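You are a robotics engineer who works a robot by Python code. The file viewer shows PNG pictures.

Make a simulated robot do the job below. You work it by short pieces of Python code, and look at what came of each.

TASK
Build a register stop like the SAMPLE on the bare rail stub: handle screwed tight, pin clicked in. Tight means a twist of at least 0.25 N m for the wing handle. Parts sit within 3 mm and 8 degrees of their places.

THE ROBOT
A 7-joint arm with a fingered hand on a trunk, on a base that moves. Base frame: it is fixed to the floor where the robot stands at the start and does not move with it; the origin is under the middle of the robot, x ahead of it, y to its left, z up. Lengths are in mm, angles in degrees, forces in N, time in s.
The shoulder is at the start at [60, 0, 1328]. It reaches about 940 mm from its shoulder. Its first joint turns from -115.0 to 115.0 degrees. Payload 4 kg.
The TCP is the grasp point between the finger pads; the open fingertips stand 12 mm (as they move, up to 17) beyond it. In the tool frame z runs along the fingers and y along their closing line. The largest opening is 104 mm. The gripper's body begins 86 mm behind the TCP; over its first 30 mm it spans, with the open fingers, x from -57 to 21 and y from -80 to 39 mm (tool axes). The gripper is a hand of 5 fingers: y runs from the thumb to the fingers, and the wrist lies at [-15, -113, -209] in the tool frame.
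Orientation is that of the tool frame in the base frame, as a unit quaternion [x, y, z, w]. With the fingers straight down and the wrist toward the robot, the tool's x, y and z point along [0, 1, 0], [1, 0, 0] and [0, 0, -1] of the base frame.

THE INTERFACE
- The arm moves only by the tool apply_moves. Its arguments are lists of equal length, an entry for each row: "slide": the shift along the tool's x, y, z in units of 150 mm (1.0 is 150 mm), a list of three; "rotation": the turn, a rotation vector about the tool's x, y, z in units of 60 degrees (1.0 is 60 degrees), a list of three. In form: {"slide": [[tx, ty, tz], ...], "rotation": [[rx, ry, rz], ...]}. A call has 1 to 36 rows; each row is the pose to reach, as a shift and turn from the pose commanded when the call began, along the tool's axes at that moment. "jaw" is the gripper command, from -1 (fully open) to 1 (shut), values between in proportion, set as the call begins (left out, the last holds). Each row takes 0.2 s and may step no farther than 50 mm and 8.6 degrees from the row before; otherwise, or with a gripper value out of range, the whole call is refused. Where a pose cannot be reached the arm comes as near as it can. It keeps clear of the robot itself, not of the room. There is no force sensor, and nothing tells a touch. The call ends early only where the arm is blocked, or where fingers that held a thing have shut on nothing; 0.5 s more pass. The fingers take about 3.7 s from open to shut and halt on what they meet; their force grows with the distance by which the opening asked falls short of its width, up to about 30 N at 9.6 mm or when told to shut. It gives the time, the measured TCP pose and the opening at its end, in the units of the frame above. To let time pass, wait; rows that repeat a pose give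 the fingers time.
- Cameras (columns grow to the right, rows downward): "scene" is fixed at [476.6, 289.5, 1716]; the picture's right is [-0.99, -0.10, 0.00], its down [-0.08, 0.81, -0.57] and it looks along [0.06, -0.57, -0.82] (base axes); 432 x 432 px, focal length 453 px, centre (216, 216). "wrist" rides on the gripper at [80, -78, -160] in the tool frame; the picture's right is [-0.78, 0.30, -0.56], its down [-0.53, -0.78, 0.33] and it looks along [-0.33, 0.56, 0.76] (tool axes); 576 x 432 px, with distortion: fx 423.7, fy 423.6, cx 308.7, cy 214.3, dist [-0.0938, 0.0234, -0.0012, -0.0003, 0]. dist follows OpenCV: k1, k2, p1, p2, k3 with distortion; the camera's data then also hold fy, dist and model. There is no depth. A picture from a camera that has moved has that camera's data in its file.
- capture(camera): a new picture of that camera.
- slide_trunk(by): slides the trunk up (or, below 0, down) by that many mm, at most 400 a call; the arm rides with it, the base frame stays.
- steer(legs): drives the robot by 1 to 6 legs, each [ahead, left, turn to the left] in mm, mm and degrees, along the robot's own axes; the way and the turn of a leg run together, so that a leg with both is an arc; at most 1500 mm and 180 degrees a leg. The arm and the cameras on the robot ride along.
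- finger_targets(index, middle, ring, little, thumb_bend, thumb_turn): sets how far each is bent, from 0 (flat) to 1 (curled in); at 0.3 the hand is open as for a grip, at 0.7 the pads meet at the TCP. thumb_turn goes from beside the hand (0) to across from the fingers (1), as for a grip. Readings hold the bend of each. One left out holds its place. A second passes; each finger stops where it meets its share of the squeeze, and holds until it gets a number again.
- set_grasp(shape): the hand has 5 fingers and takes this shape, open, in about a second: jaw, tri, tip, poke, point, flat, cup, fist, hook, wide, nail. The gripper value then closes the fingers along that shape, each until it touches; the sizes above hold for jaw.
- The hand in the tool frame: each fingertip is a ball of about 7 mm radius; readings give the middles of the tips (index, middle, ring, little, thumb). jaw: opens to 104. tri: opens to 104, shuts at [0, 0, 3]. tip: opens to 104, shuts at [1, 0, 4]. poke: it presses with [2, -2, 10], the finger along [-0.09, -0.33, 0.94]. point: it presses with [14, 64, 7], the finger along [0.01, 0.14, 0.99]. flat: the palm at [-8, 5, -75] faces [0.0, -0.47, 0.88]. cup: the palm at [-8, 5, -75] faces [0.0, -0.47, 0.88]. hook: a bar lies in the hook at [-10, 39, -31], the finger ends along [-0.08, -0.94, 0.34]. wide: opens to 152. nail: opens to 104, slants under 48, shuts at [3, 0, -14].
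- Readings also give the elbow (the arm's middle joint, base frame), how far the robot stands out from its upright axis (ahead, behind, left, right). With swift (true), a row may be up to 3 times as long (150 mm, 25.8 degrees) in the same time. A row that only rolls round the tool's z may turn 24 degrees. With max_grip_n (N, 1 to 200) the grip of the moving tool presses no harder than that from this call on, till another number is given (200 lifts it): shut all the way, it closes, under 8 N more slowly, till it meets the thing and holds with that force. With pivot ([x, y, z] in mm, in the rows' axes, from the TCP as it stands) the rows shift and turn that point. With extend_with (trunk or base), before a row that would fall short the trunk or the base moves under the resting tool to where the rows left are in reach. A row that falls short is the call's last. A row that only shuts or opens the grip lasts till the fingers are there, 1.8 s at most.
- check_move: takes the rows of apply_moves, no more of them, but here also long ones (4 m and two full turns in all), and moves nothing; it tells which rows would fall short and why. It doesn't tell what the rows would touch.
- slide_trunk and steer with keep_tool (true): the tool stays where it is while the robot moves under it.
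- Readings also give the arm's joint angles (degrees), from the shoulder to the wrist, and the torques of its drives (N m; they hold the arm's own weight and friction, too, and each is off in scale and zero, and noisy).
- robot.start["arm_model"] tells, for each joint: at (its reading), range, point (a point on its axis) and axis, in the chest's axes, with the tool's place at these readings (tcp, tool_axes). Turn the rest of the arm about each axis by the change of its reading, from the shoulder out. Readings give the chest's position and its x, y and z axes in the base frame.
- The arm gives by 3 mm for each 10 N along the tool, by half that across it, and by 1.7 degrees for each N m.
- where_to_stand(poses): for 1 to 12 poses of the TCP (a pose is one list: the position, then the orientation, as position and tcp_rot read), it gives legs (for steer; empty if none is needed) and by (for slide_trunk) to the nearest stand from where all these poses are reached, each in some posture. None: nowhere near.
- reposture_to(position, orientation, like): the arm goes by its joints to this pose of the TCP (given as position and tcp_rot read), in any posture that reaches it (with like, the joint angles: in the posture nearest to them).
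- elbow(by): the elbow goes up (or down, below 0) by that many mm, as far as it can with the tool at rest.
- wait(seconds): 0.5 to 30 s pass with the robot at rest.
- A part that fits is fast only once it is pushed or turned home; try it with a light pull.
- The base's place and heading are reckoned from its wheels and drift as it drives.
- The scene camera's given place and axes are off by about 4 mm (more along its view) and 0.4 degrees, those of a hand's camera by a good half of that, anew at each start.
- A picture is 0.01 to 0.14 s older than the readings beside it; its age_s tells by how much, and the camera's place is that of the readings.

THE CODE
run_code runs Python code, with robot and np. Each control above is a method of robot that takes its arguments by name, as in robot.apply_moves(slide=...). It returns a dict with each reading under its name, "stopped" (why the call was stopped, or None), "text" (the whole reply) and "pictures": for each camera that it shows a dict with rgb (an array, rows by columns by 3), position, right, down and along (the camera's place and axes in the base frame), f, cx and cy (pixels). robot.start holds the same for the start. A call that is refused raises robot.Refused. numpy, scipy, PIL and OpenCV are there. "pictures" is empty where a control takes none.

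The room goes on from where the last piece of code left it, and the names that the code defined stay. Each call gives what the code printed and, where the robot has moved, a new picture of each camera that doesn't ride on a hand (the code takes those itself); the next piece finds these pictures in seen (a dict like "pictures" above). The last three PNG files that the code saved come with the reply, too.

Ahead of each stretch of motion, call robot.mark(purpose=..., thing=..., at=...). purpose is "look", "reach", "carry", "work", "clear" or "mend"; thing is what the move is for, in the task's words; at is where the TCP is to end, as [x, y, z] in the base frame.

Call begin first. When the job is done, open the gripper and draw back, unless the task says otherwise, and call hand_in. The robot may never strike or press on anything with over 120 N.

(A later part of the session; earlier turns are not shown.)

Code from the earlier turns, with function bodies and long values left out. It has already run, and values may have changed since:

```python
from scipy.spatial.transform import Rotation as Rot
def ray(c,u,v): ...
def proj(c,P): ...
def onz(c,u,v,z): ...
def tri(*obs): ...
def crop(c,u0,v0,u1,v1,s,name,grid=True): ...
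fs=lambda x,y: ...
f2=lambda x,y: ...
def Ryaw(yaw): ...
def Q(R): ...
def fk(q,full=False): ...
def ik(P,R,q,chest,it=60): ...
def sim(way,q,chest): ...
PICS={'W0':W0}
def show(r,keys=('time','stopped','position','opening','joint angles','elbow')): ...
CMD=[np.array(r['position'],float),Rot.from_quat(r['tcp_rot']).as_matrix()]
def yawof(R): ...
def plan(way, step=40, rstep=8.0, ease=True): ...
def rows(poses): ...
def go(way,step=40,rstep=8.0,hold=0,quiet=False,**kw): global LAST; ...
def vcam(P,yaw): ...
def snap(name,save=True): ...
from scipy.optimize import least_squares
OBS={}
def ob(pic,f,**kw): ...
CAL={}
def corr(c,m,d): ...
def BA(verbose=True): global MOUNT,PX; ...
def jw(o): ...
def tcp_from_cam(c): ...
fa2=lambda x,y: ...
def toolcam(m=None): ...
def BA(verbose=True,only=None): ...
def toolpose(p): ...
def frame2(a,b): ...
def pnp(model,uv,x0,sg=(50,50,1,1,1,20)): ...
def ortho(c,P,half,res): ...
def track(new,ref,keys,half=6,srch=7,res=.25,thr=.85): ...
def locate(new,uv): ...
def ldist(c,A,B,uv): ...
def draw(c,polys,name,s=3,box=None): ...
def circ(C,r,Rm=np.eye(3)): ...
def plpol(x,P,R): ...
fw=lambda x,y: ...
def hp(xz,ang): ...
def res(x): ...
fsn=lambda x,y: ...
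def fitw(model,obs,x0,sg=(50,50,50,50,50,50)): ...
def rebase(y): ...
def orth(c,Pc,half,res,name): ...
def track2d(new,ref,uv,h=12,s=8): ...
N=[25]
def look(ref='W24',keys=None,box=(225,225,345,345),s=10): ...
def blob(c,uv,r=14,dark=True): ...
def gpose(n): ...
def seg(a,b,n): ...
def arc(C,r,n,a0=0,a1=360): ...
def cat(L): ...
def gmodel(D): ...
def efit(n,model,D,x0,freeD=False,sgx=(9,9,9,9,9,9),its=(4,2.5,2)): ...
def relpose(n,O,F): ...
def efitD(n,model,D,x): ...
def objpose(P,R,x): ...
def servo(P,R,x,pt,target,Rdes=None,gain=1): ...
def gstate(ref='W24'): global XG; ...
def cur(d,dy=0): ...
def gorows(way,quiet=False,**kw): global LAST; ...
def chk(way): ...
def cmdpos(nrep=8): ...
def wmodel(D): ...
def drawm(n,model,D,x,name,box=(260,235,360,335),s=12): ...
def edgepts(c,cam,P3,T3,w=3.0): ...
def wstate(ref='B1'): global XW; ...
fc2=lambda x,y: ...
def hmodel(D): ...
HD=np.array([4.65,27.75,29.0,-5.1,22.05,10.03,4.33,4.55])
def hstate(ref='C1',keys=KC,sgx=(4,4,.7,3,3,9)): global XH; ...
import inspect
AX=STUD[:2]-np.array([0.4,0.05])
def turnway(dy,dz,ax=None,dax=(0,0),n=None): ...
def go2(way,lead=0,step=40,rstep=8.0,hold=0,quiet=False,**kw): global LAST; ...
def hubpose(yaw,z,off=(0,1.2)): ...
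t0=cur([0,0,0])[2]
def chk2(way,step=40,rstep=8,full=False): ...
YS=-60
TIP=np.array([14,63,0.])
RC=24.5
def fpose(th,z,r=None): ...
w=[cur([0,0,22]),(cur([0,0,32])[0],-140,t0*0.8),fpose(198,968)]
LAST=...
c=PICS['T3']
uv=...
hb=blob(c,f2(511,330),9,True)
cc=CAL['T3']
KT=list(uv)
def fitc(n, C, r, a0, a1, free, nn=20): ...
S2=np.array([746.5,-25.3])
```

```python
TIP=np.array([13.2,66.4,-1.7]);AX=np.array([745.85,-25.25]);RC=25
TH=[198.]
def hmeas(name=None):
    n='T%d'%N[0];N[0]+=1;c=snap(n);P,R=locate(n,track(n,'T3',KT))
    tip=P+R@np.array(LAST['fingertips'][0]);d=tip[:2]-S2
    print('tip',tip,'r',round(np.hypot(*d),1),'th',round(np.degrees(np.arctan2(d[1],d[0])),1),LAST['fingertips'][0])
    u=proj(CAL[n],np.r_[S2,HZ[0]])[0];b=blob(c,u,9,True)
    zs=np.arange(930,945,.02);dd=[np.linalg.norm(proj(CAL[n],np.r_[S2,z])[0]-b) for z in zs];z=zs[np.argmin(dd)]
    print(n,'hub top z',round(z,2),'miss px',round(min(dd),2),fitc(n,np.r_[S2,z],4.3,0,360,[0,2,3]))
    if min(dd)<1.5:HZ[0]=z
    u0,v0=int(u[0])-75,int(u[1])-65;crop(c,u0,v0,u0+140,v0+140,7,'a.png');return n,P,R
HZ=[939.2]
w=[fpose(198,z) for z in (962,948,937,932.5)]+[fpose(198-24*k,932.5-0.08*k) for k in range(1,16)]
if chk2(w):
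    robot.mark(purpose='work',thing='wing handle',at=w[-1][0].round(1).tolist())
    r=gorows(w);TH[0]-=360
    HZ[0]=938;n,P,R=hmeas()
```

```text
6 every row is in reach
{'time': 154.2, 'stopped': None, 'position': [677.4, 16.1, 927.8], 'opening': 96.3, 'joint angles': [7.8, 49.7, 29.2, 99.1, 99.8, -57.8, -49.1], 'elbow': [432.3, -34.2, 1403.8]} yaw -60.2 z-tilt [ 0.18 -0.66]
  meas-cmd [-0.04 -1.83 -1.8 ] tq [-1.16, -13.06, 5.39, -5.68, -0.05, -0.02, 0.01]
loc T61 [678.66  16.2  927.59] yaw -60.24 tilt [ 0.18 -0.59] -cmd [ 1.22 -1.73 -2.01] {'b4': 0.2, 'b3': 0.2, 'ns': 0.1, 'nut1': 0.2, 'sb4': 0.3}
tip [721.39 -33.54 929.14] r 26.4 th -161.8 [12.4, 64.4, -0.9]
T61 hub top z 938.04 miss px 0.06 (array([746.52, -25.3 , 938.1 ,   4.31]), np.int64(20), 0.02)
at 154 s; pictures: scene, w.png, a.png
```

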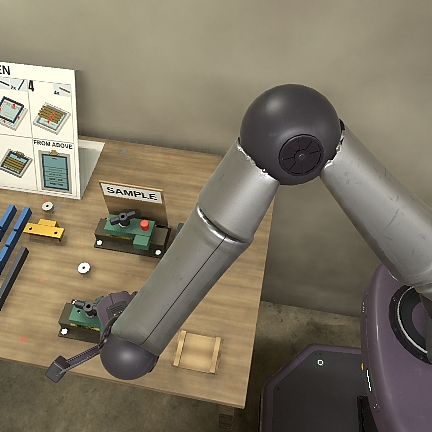

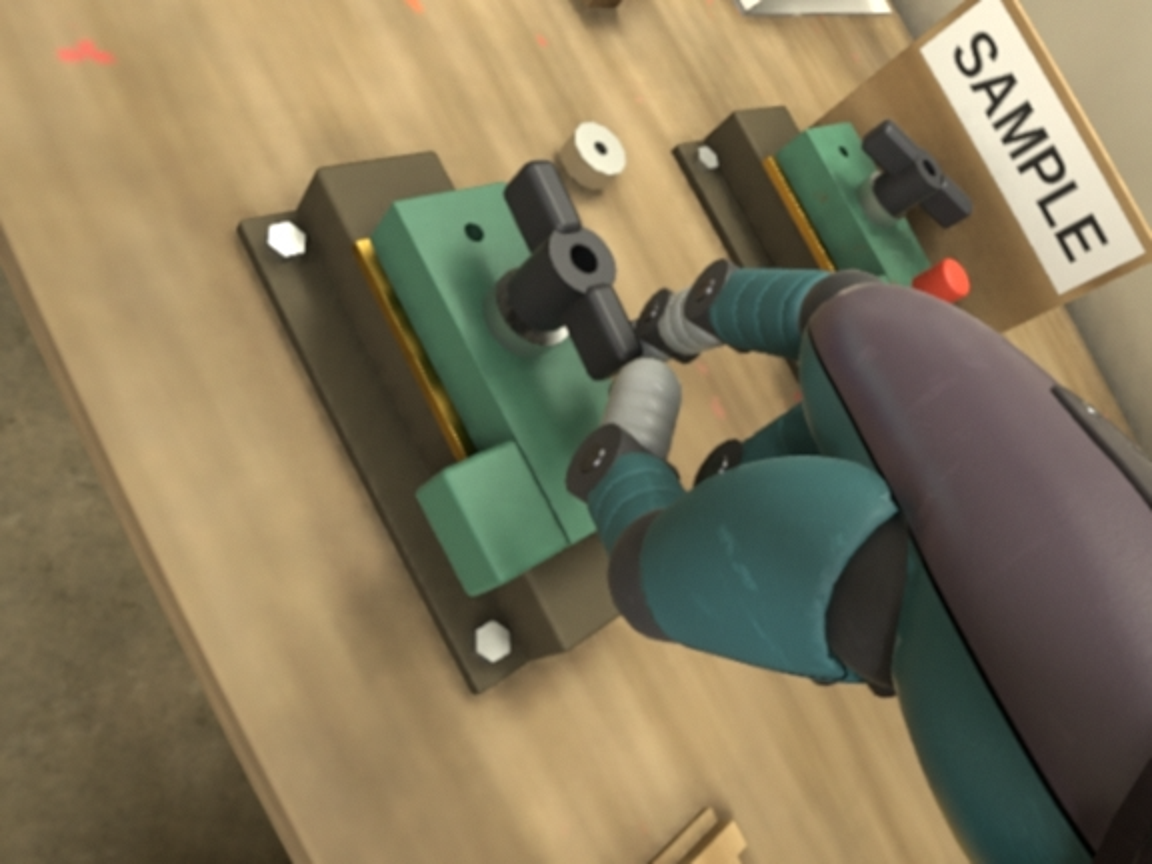

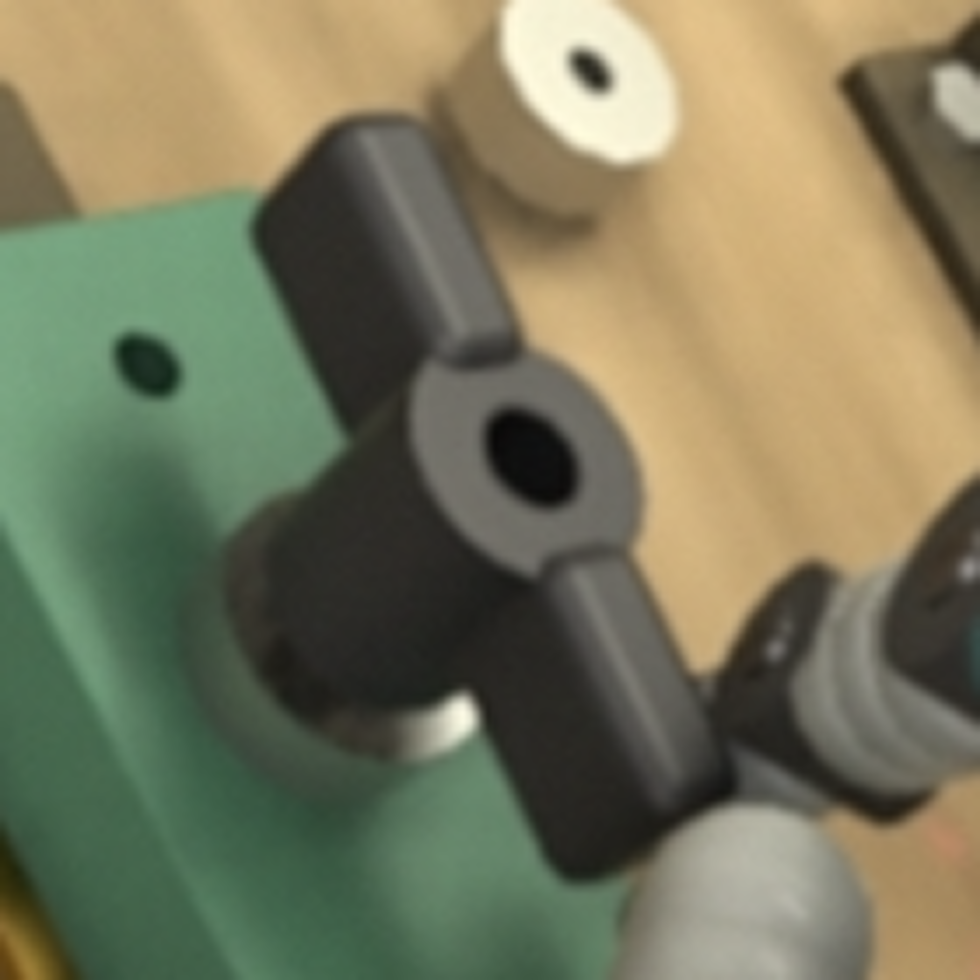

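```python
print(LAST['fingertips'],LAST['bend'])
if LAST['fingertips'][4][2]<-20:
    RC=24.5
    w=[fpose(TH[0]-24*k,932.5-0.05*k) for k in range(1,31)]
    if chk2(w):
        r=gorows(w);TH[0]-=720
        HZ[0]=935.6;n,P,R=hmeas()
```

```text
[[12.4, 64.4, -0.9], [-10.5, -7.3, -56.9], [-25.0, -9.6, -63.1], [-37.5, -10.3, -67.0], [17.5, 30.8, -26.5]] [0.28, 1.0, 1.0, 1.0, 0.98, 0.87]
9 every row is in reach
{'time': 161.7, 'stopped': None, 'position': [678.4, 17.0, 928.9], 'opening': 96.3, 'joint angles': [7.0, 49.4, 28.4, 99.1, 100.5, -57.3, -49.2], 'elbow': [430.8, -36.0, 1407.6]} yaw -60.2 z-tilt [ 0.15 -0.55]
  meas-cmd [ 0.48 -1.08 -0.4 ] tq [-1.19, -13.76, 5.37, -5.91, -0.05, -0.05, -0.03]
loc T62 [678.06  17.9  928.56] yaw -60.18 tilt [ 0.21 -0.53] -cmd [ 0.14 -0.19 -0.74] {'b4': 0.3, 'b3': 0.2, 'ns': 0.1, 'nut1': 0.0, 'sb4': 0.3}
tip [718.9  -29.23 929.24] r 27.9 th -171.9 [12.0, 61.2, -0.1]
T62 hub top z 935.6 miss px 0.01 (array([746.5 , -25.3 , 935.67,   4.29]), np.int64(20), 0.03)
at 162 s; pictures: scene, w.png, a.png
```

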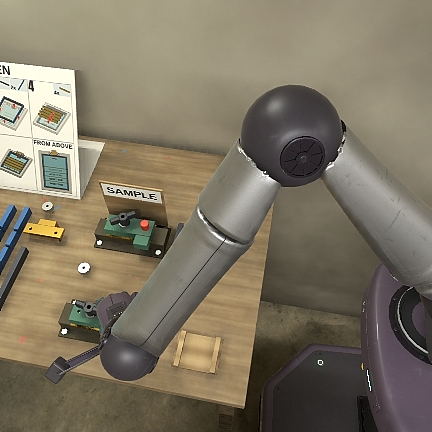

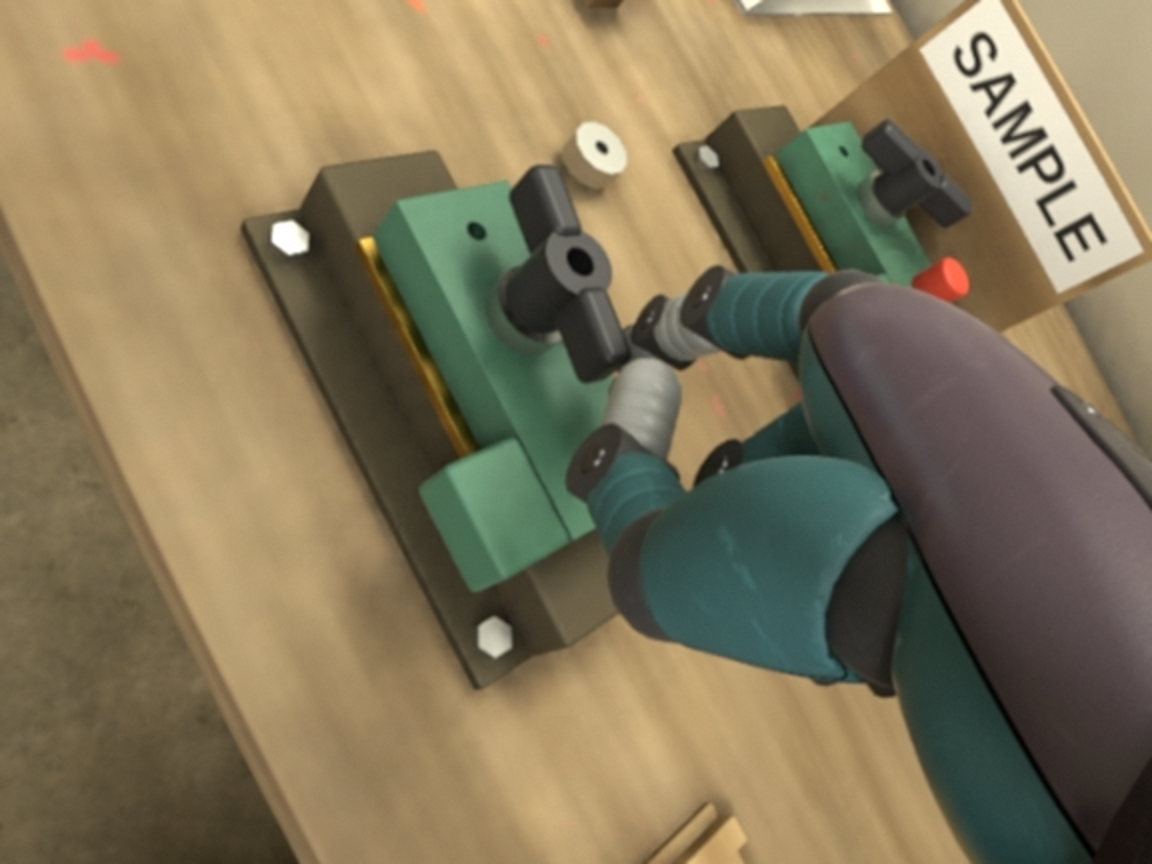

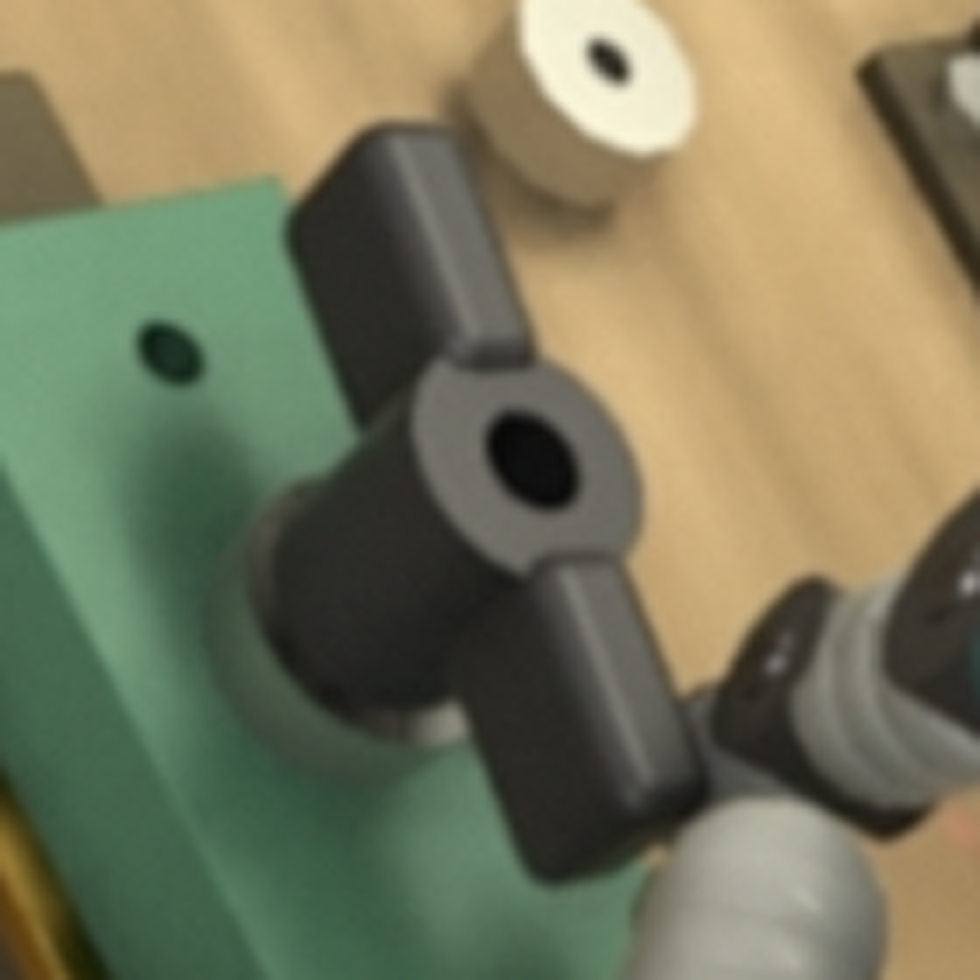

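```python
AM=robot.start['arm_model']
def jac(r,ptool):
    q=np.array(r['joint angles']);T=np.eye(4);ax=[];pt=[]
    for i in range(7):
        a=np.array(AM['axis'][i]);p=np.array(AM['point'][i]);ax.append(T[:3,:3]@a);pt.append(T[:3,:3]@p+T[:3,3])
        Rr=Rot.from_rotvec(a/np.linalg.norm(a)*np.radians(q[i]-AM['at'][i])).as_matrix();M=np.eye(4);M[:3,:3]=Rr;M[:3,3]=p-Rr@p;T=T@M
    tcp=T[:3,:3]@np.array(AM['tcp'])+T[:3,3];Rt=T[:3,:3]@np.array(AM['tool_axes']).T;X=tcp+Rt@np.array(ptool)
    return np.array([np.r_[np.cross(ax[i],X-pt[i])/1000,ax[i]] for i in range(7)]),tcp+np.array(r['chest position'])
J,tcp=jac(LAST,LAST['fingertips'][0]);print(J.round(3),tcp,LAST['position'])
TQ0=np.array([-0.6,-13.7,4.7,-6.7,-0.25,-0.13,0.0]);SG=np.array([1.2,1.2,.8,.8,.15,.1,.06])
def force(r,tq0=None,pt=None):
    J,_=jac(r,r['fingertips'][0] if pt is None else pt);d=np.array(r['joint torques'])-(TQ0 if tq0 is None else tq0)
    return np.linalg.lstsq(J[:,:3]/SG[:,None],d/SG,rcond=None)[0]
def ftang(r):
    F=force(r);a=np.radians(TH[0]-29);return F,F@[np.sin(a),-np.cos(a),0]
print(ftang(LAST))
TIP=np.array([12.3,62.0,-0.3])
w=[fpose(TH[0]-24*k,930.7) for k in range(1,6)]
r=gorows(w);TH[0]-=120;print(ftang(r))
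HZ[0]=935.2;n,P,R=hmeas()
```

```text
[[-0.03 -0.55  0.    0.   -0.   -1.  ]
 [-0.24  0.03 -0.55  0.12  0.99 -0.  ]
 [ 0.04  0.54  0.03  0.75 -0.09  0.65]
 [-0.43  0.01 -0.26 -0.2   0.91  0.36]
 [-0.19  0.02 -0.12  0.5   0.41 -0.76]
 [ 0.1   0.23 -0.1   0.86 -0.19  0.46]
 [-0.   -0.03  0.02  0.31 -0.53 -0.79]] [679.46  20.93 930.5 ] [678.4, 17.0, 928.9]
(array([-1.45,  1.29,  0.66]), np.float64(0.9865685600614964))
{'time': 163.5, 'stopped': None, 'position': [707.0, 47.7, 929.4], 'opening': 96.3, 'joint angles': [3.9, 53.4, 29.3, 91.0, 102.8, -60.9, -52.6], 'elbow': [447.0, -18.2, 1387.1]} yaw -60.2 z-tilt [ 0.07 -0.69]
  meas-cmd [-2.29  1.44 -1.  ] tq [0.46, -14.9, 3.75, -8.65, -0.65, -0.12, 0.04]
(array([ 2.43, -1.29, -0.09]), np.float64(2.6783350678432796))
loc T63 [707.85  47.25 928.2 ] yaw -60.25 tilt [ 0.05 -0.52] -cmd [-1.44  0.99 -2.2 ] {'b4': 0.3, 'b3': 0.2, 'nut1': 0.2, 'sb4': 0.2}
tip [750.64   0.97 926.85] r 26.6 th 81.0 [14.2, 61.4, 1.8]
T63 hub top z 937.36 miss px 0.71 (array([744.71, -25.3 , 937.76,   5.2 ]), np.int64(10), 0.25)
at 164 s; pictures: scene, w.png, a.png
```

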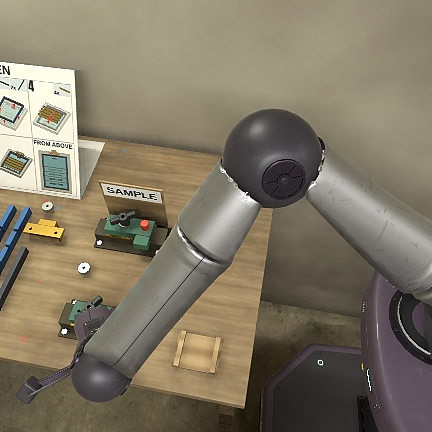

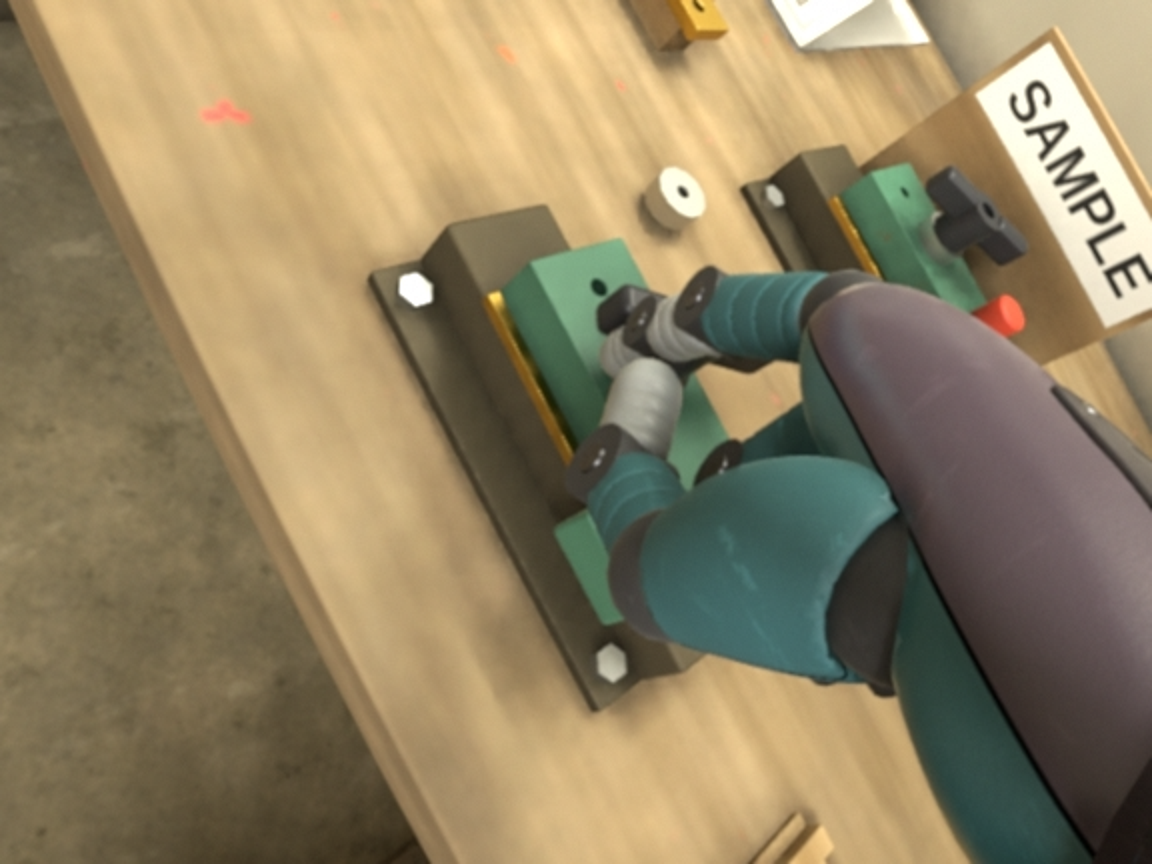

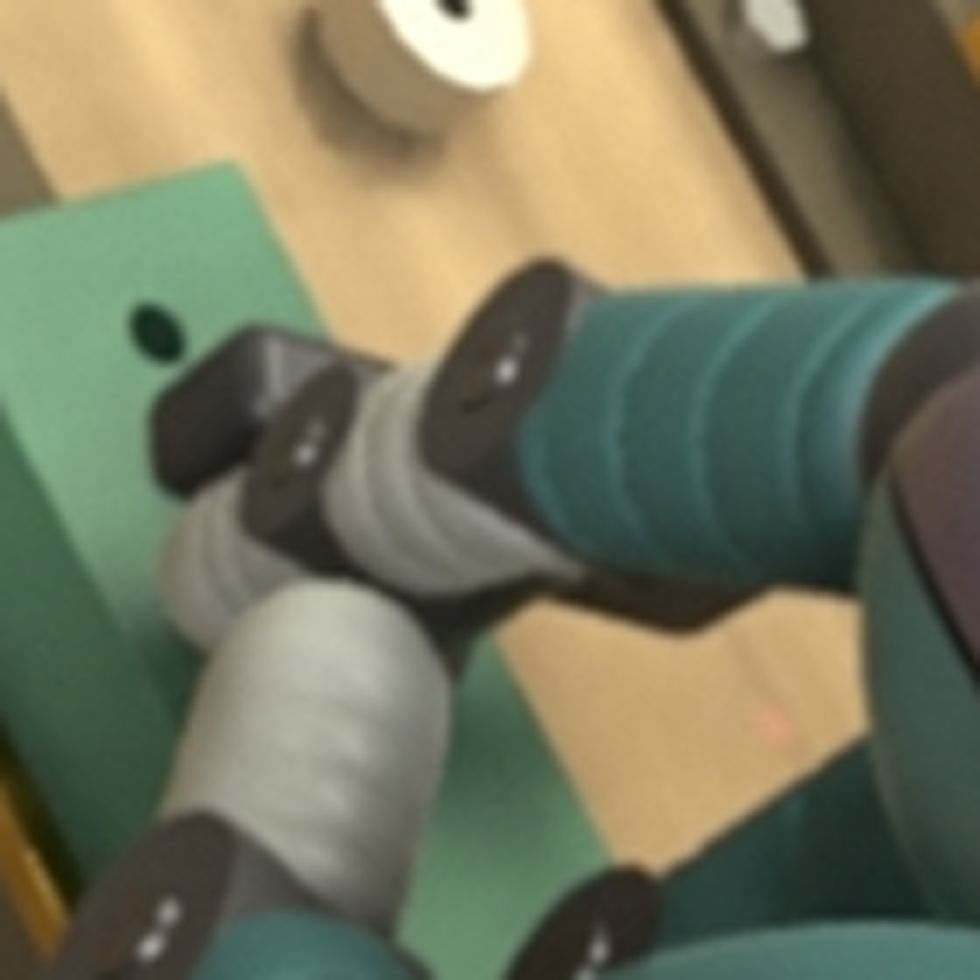

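```python
HZ[0]=935
for k in range(8):
    r=gorows([fpose(TH[0]-12,932.7),fpose(TH[0]-24,932.7)],quiet=True);TH[0]-=24
    F,ft=ftang(r);dt=np.array(r['fingertips'][0])-TIP
    print(TH[0]%360,F,round(ft,1),dt,np.array(r['position'])-CMD[0],r['joint torques'])
    if ft>5 or np.linalg.norm(dt)>7 or r['stopped']:break
n,P,R=hmeas()
```

```text
54.0 [ 2.9  -2.45 -0.56] 3.4 [ 1.4 -0.4  1.1] [-1.6   0.39 -0.6 ] [0.99, -15.12, 2.82, -8.94, -0.7, -0.27, 0.04]
30.0 [ 2.14 -2.38 -0.81] 2.4 [1.7 0.7 0.3] [ 0.38 -0.04 -0.4 ] [1.0, -14.79, 2.92, -8.14, -0.56, -0.32, 0.01]
6.0 [ 1.02 -2.09 -0.44] 1.5 [ 1.7 -0.1  0.3] [0.54 1.65 0.3 ] [0.96, -15.33, 2.87, -7.18, -0.38, -0.4, 0.07]
342.0 [ 0.48 -2.37  0.02] 1.3 [1.3 2.8 0.3] [2.3  1.88 1.5 ] [0.62, -15.12, 2.67, -7.26, -0.37, -0.58, 0.07]
318.0 [ 0.49 -2.72 -1.22] 0.4 [ 2.4  0.5 -0.3] [ 0.8  1.  -1.1] [1.12, -14.66, 2.5, -6.24, -0.25, -0.55, 0.08]
294.0 [-0.12 -3.52 -2.62] -0.2 [ 2.4  0.5 -0.3] [ 2.34  0.39 -0.3 ] [1.47, -14.08, 1.77, -4.97, -0.02, -0.69, 0.09]
270.0 [-3.19 -2.95 -0.83] 1.4 [ 3.3  2.6 -0.4] [ 2.8   0.11 -1.3 ] [1.81, -14.04, 2.39, -3.91, 0.29, -1.11, 0.06]
246.0 [-7.04 -1.62 -0.07] 2.9 [ 3.   3.1 -1.9] [ 3.97 -1.21 -0.2 ] [1.19, -13.35, 3.03, -1.18, 0.85, -1.3, 0.07]
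loc T64 [698.73  -0.62 930.48] yaw -59.3 tilt [ 0.21 -0.49] -cmd [ 4.5  -0.54 -1.92] {'b4': 0.2, 'b3': 0.4, 'ns': 0.2, 'nb': 0.4, 'nut1': 0.2, 'sb4': 0.2}
tip [745.11 -48.77 933.26] r 23.5 th -93.4 [15.3, 65.1, -2.2]
T64 hub top z 934.54 miss px 0.31 (array([746.43, -25.3 , 934.59,   4.33]), np.int64(20), 0.05)
at 172 s; pictures: scene, w.png, a.png
```

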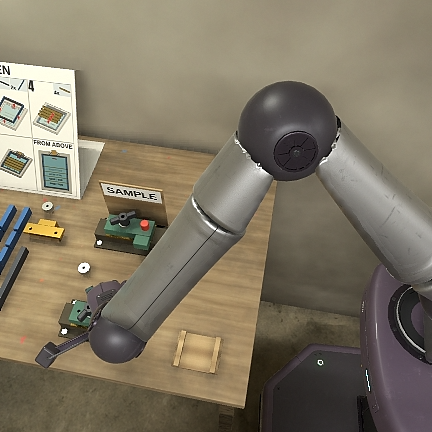

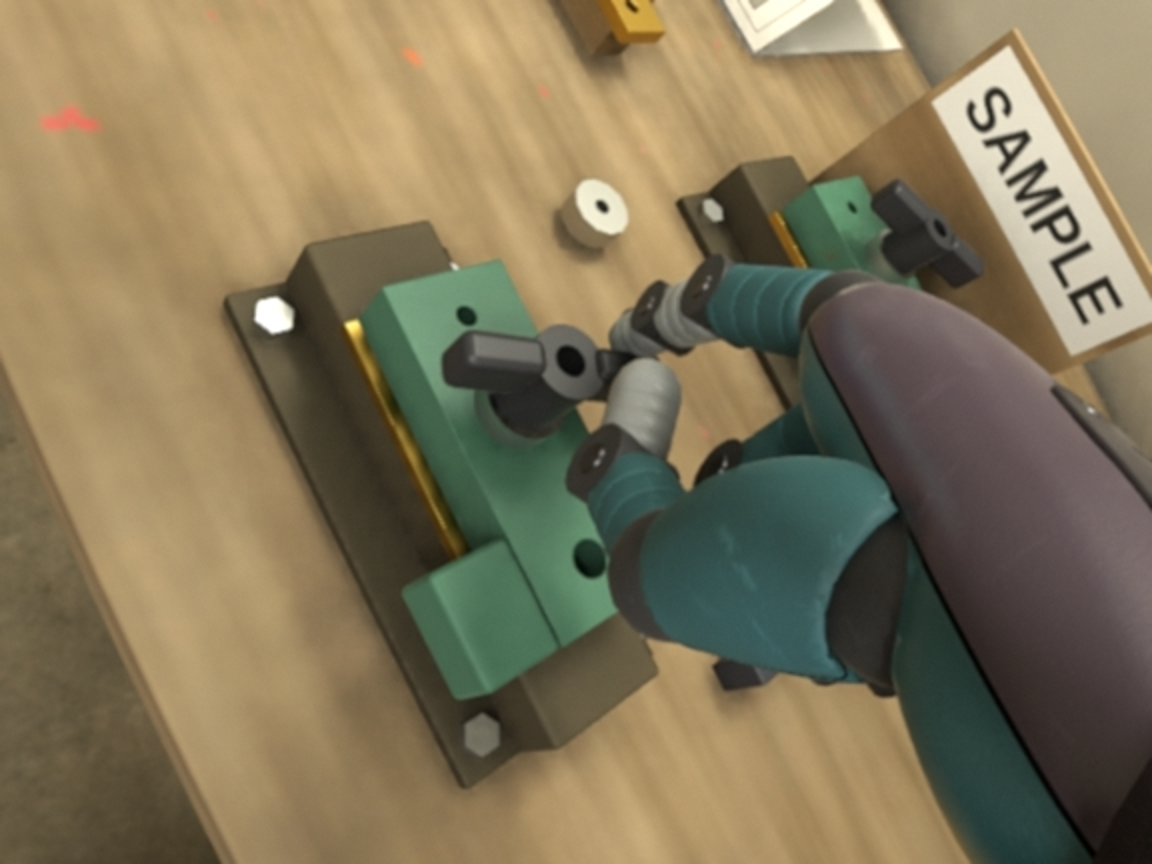

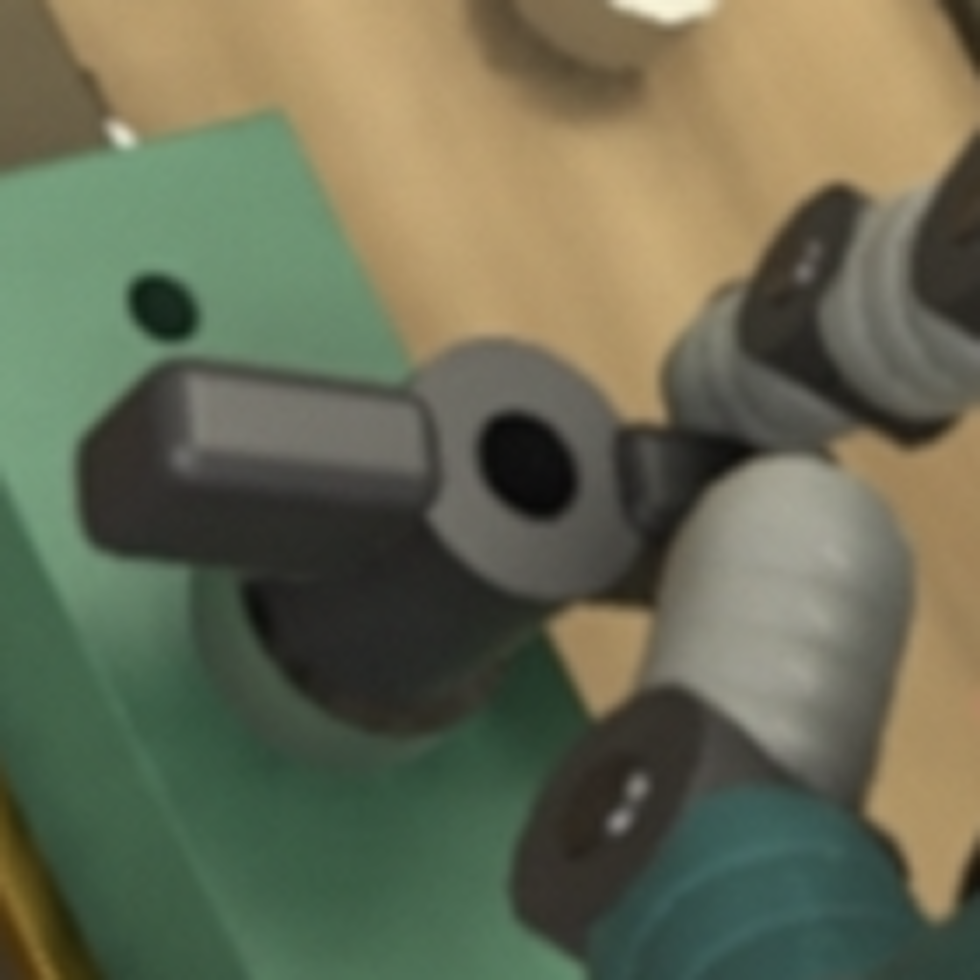

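```python
WY=[-32.]
def wing(n):
    P,R=toolpose(n);best=None
    x,_=efit(n,hmodel,HD,relpose(n,np.r_[S2,934.55],Ryaw(WY[0])),sgx=(.4,.4,.4,.3,.3,15),its=(5,4,2.5,2))
    O,Ro=objpose(P,R,x);WY[0]=yawof(Ro);print('wing heading',round(WY[0]+90,2),O);return x
def twist(r,n):
    P,R=toolpose(n);tip=P+R@np.array(r['fingertips'][0]);a=np.radians(WY[0]+180);ct=tip[:2]+7*np.array([np.cos(a),np.sin(a)])-S2;F=force(r)
    print('F',F,'contact',ct,'twist cw Nm',round(-(ct[0]*F[1]-ct[1]*F[0])/1000,3))
x=wing(n);twist(LAST,n);drawm(n,hmodel,HD,x,'b.png',box=(210,130,340,240),s=7)
a=np.radians(148);d=np.array([np.cos(a),np.sin(a)])
r=gorows([cur([*(d*2.5),-2]),cur([*(d*6),-3.5])])
n,P,R=hmeas();x=wing(n);twist(r,n)
```

```text
T64 pose [ 28.37  45.62  -3.7    0.74   0.3  -31.12] sd [0.07 0.18 0.23 0.29 0.3  0.18] n 82 / 94 med 0.1 
wing heading 61.82 [746.4  -25.33 934.56]
F [-7.04 -1.62 -0.07] contact [ -7.56 -20.16] twist cw Nm 0.13
{'time': 172.7, 'stopped': None, 'position': [694.3, -0.3, 930.1], 'opening': 0.0, 'joint angles': [8.9, 49.9, 27.9, 97.3, 99.4, -56.0, -52.0], 'elbow': [430.5, -43.3, 1405.4]} yaw -59.26 z-tilt [ 0.51 -0.57]
  meas-cmd [ 5.16 -3.39  1.2 ] tq [-0.65, -11.39, 3.66, 1.71, 1.38, -0.87, 0.01]
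loc T65 [694.73   0.96 929.97] yaw -59.35 tilt [ 0.51 -0.69] -cmd [ 5.59 -2.13  1.07] {'b4': 0.3, 'b3': 0.4, 'nb': 0.4, 'nut1': 0.2, 'sb4': 0.2}
tip [741.6  -47.73 931.87] r 23.0 th -102.3 [15.5, 65.8, -0.9]
T65 hub top z 934.62 miss px 0.07 (array([746.49, -25.3 , 934.68,   4.33]), np.int64(20), 0.05)
T65 pose [ 31.26  48.7   -4.36   1.68  -0.44 -21.56] sd [0.07 0.21 0.27 0.44 0.28 0.21] n 85 / 94 med 0.1 
wing heading 52.21 [746.41 -24.94 935.1 ]
F [-8.9   0.22 -2.07] contact [-10.43 -18.14] twist cw Nm 0.164
at 173 s; pictures: scene, b.png, w.png, a.png
```

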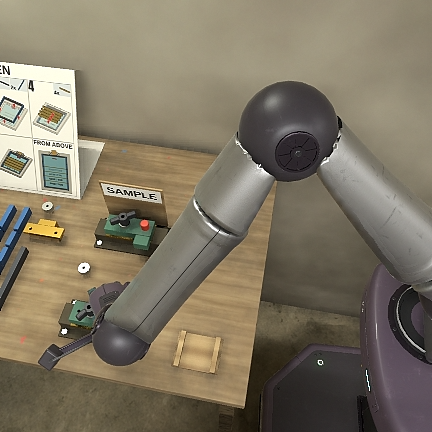

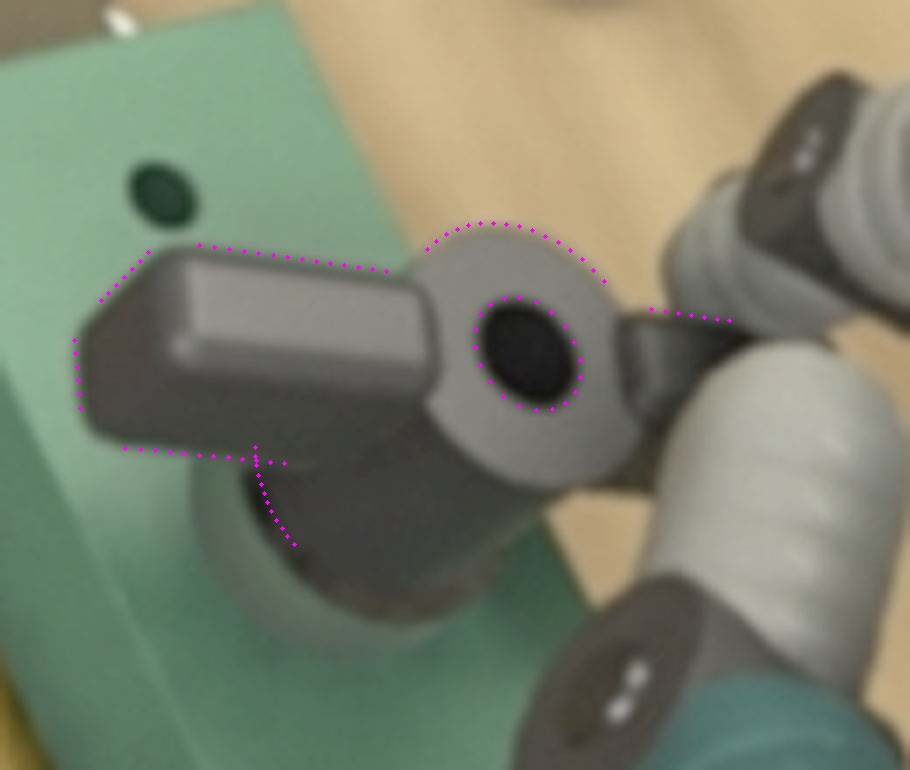

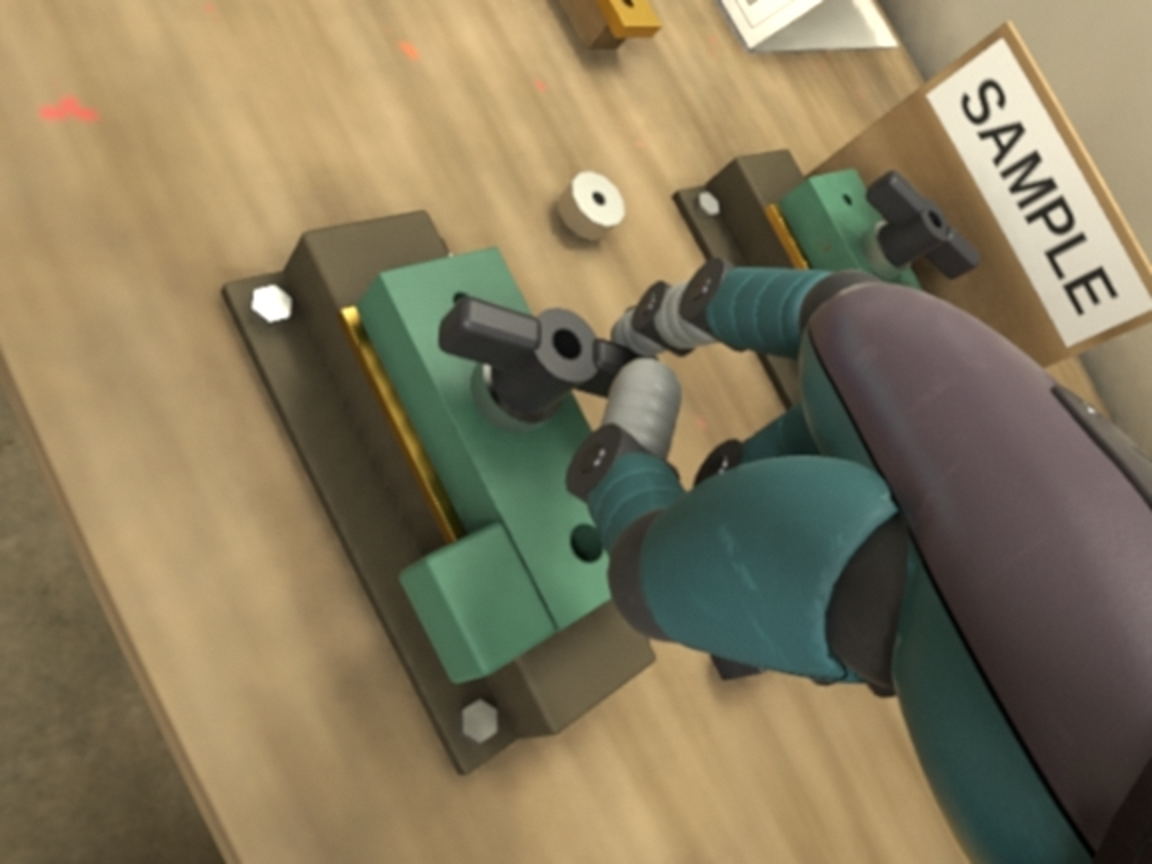

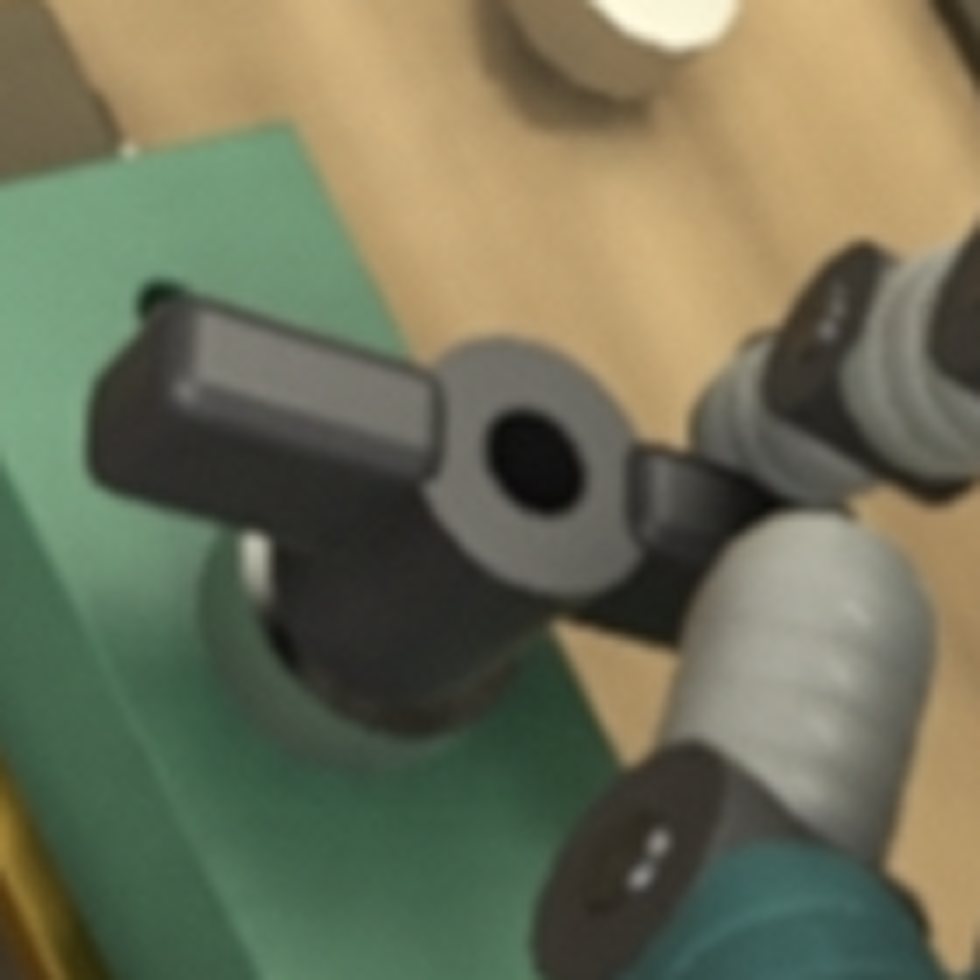

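```python
TIPN=np.array([13.5,62,0.5])
def crank(da,extra,dz=0):
    o=Ryaw(YS)@TIPN;t=(CMD[0]+o)[:2]-AX;w=[]
    for s in (.5,1):
        a=np.radians(-da*s);M=np.array([[np.cos(a),-np.sin(a)],[np.sin(a),np.cos(a)]]);b=np.radians(WY[0]+180-da*s)
        w.append((np.r_[AX+M@t+extra*s*np.array([np.cos(b),np.sin(b)])-o[:2],CMD[0][2]+dz*s],YS))
    r=gorows(w);WY[0]-=da;n,P,R=hmeas();wing(n);twist(r,n);return r
for k in range(2):
    r=crank(12,1.5)
    if r['stopped'] or np.linalg.norm(force(r))>18:break
```

```text
{'time': 173.8, 'stopped': None, 'position': [690.7, 3.5, 930.9], 'opening': 0.0, 'joint angles': [8.5, 49.6, 28.0, 98.1, 99.3, -56.3, -51.0], 'elbow': [432.3, -41.6, 1405.1]} yaw -59.51 z-tilt [ 0.57 -0.79]
  meas-cmd [ 6.09 -4.06  2.  ] tq [-2.47, -10.76, 7.19, 4.23, 2.01, -0.36, -0.11]
loc T66 [690.66   3.66 929.76] yaw -59.43 tilt [ 0.59 -0.89] -cmd [ 6.05 -3.9   0.86] {'b4': 0.2, 'b3': 0.2, 'nut1': 0.1, 'sb4': 0.2}
tip [736.28 -47.05 932.62] r 24.0 th -115.2 [13.5, 66.9, -1.6]
T66 hub top z 934.44 miss px 0.09 (array([746.55, -25.3 , 934.49,   4.34]), np.int64(20), 0.08)
T66 pose [ 33.46  53.27  -3.91   1.62  -0.28 -10.98] sd [0.07 0.2  0.24 0.42 0.23 0.25] n 94 / 94 med 0.11 
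wing heading 41.54 [746.51 -25.13 934.7 ]
F [-13.65   5.62   0.16] contact [-14.86 -16.51] twist cw Nm 0.309
{'time': 174.9, 'stopped': None, 'position': [687.5, 6.2, 931.3], 'opening': 0.0, 'joint angles': [8.2, 49.4, 28.1, 98.5, 99.6, -56.7, -50.4], 'elbow': [431.7, -38.7, 1407.2]} yaw -59.73 z-tilt [ 0.57 -0.8 ]
  meas-cmd [ 6.16 -6.83  2.4 ] tq [-5.85, -9.53, 10.68, 5.72, 2.32, 0.26, -0.16]
loc T67 [688.19   5.86 930.17] yaw -59.82 tilt [ 0.48 -0.81] -cmd [ 6.85 -7.16  1.27] {'b4': 0.2, 'b3': 0.1, 'nut1': 0.2, 'sb4': 0.3}
tip [732.83 -44.03 932.55] r 23.2 th -126.1 [13.5, 65.6, -1.3]
T67 hub top z 934.36 miss px 0.16 (array([746.59, -25.3 , 934.38,   4.34]), np.int64(20), 0.07)
T67 pose [34.85 56.13 -3.51  1.18 -0.37 -2.3 ] sd [0.07 0.21 0.24 0.29 0.23 0.28] n 94 / 94 med 0.11 
wing heading 32.47 [746.51 -25.09 934.61]
F [-16.91  10.94   2.74] contact [-17.43 -12.83] twist cw Nm 0.408
at 175 s; pictures: scene, w.png, a.png
```

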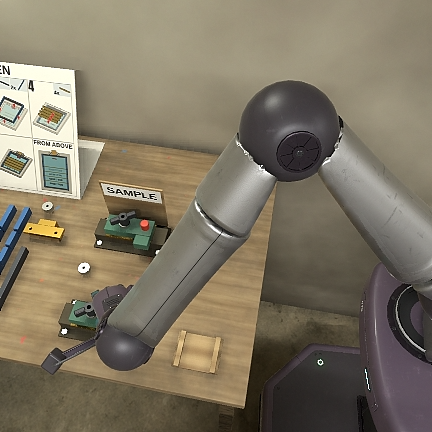

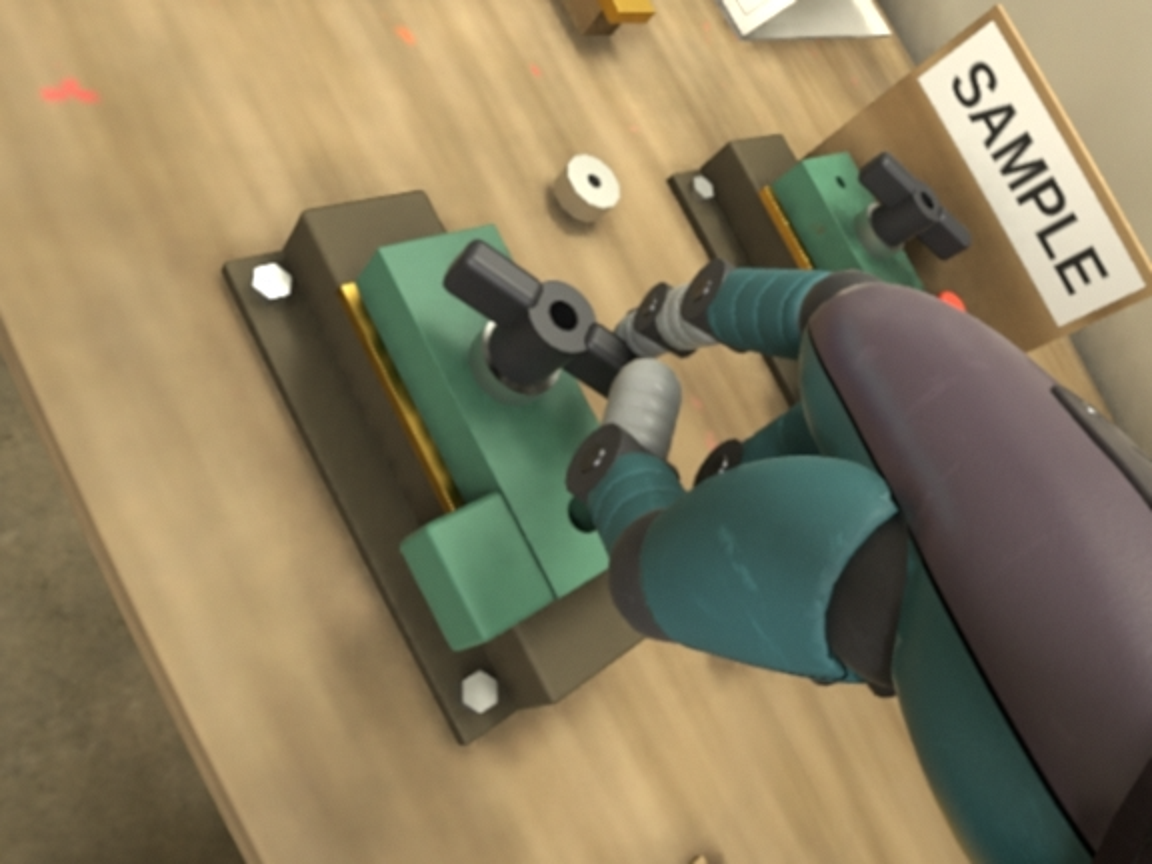

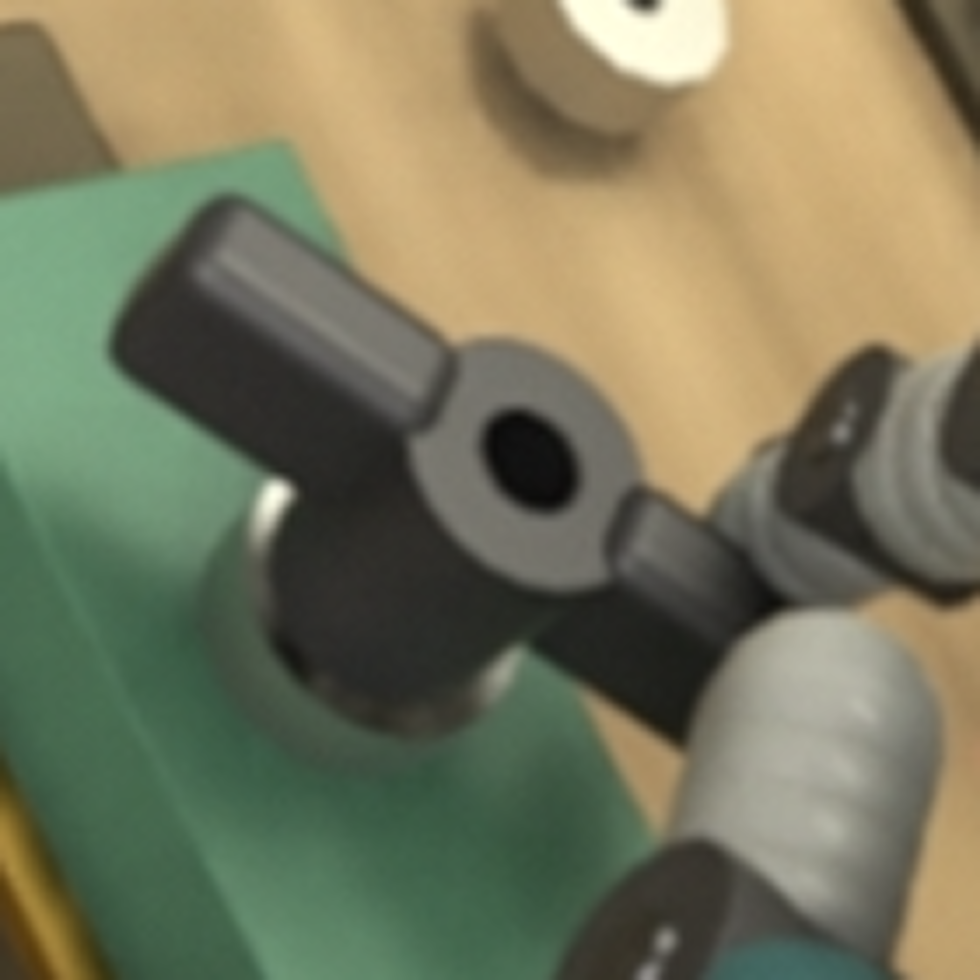

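```python
r=crank(7,1.0)
print(PX['pin'],[k for k in PICS], [k for k in OBS if k[1]=='pin'])
```

```text
{'time': 176.0, 'stopped': None, 'position': [687.2, 6.3, 931.1], 'opening': 0.0, 'joint angles': [7.9, 49.4, 28.2, 98.5, 99.8, -57.1, -50.0], 'elbow': [429.7, -34.5, 1406.9]} yaw -60.21 z-tilt [ 0.68 -0.77]
  meas-cmd [  7.18 -10.35   2.2 ] tq [-7.6, -9.73, 13.48, 6.55, 2.59, 0.9, -0.23]
loc T68 [687.42   7.15 930.21] yaw -60.2 tilt [ 0.46 -0.94] -cmd [ 7.4  -9.5   1.31] {'b4': 0.1, 'b3': 0.1, 'nut1': 0.2, 'sb4': 0.2}
tip [731.01 -42.4  932.68] r 23.1 th -132.2 [13.2, 64.7, -1.3]
T68 hub top z 934.34 miss px 0.35 (array([746.67, -25.3 , 934.37,   4.32]), np.int64(20), 0.05)
T68 pose [35.29 57.52 -3.25  1.32 -0.3   2.22] sd [0.07 0.21 0.24 0.31 0.22 0.28] n 88 / 94 med 0.11 
wing heading 27.58 [746.6  -25.16 934.47]
F [-19.   15.4   4.4] contact [-18.73 -10.9 ] twist cw Nm 0.495
[ 557.52 -238.99  885.94] ['W0', 'W1', 'W2', 'S0', 'W3', 'W4', 'W5', 'W6', 'W7', 'W8', 'W9', 'W10', 'S1', 'W11', 'W12', 'W13', 'W14', 'W15', 'W16', 'W17', 'W18', 'W19', 'W20', 'W21', 'W22', 'W23', 'W24', 'W25', 'W26', 'W27', 'W28', 'W29', 'W30', 'W31', 'W32', 'W33', 'G1', 'G2', 'G3', 'G4', 'G5', 'W34', 'W35', 'W36', 'W37', 'W38', 'W39', 'W40', 'W41', 'W42', 'W43', 'W44', 'W45', 'W46', 'A1', 'A2', 'A3', 'A4', 'A5', 'A6', 'A7', 'A8', 'A9', 'A10', 'B1', 'W47', 'W48', 'W49', 'W50', 'W51', 'W52', 'H1', 'H2', 'H3', 'H4', 'C1', 'W53', 'W54', 'T0', 'W55', 'W56', 'W57', 'W58', 'W59', 'W60', 'T1', 'T2', 'T3', 'T61', 'T62', 'T63', 'T64', 'T65', 'T66', 'T67', 'T68'] [('S0', 'pin'), ('W0', 'pin'), ('W1', 'pin'), ('W19', 'pin'), ('H2', 'pin')]
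at 176 s; pictures: scene, w.png, a.png
```

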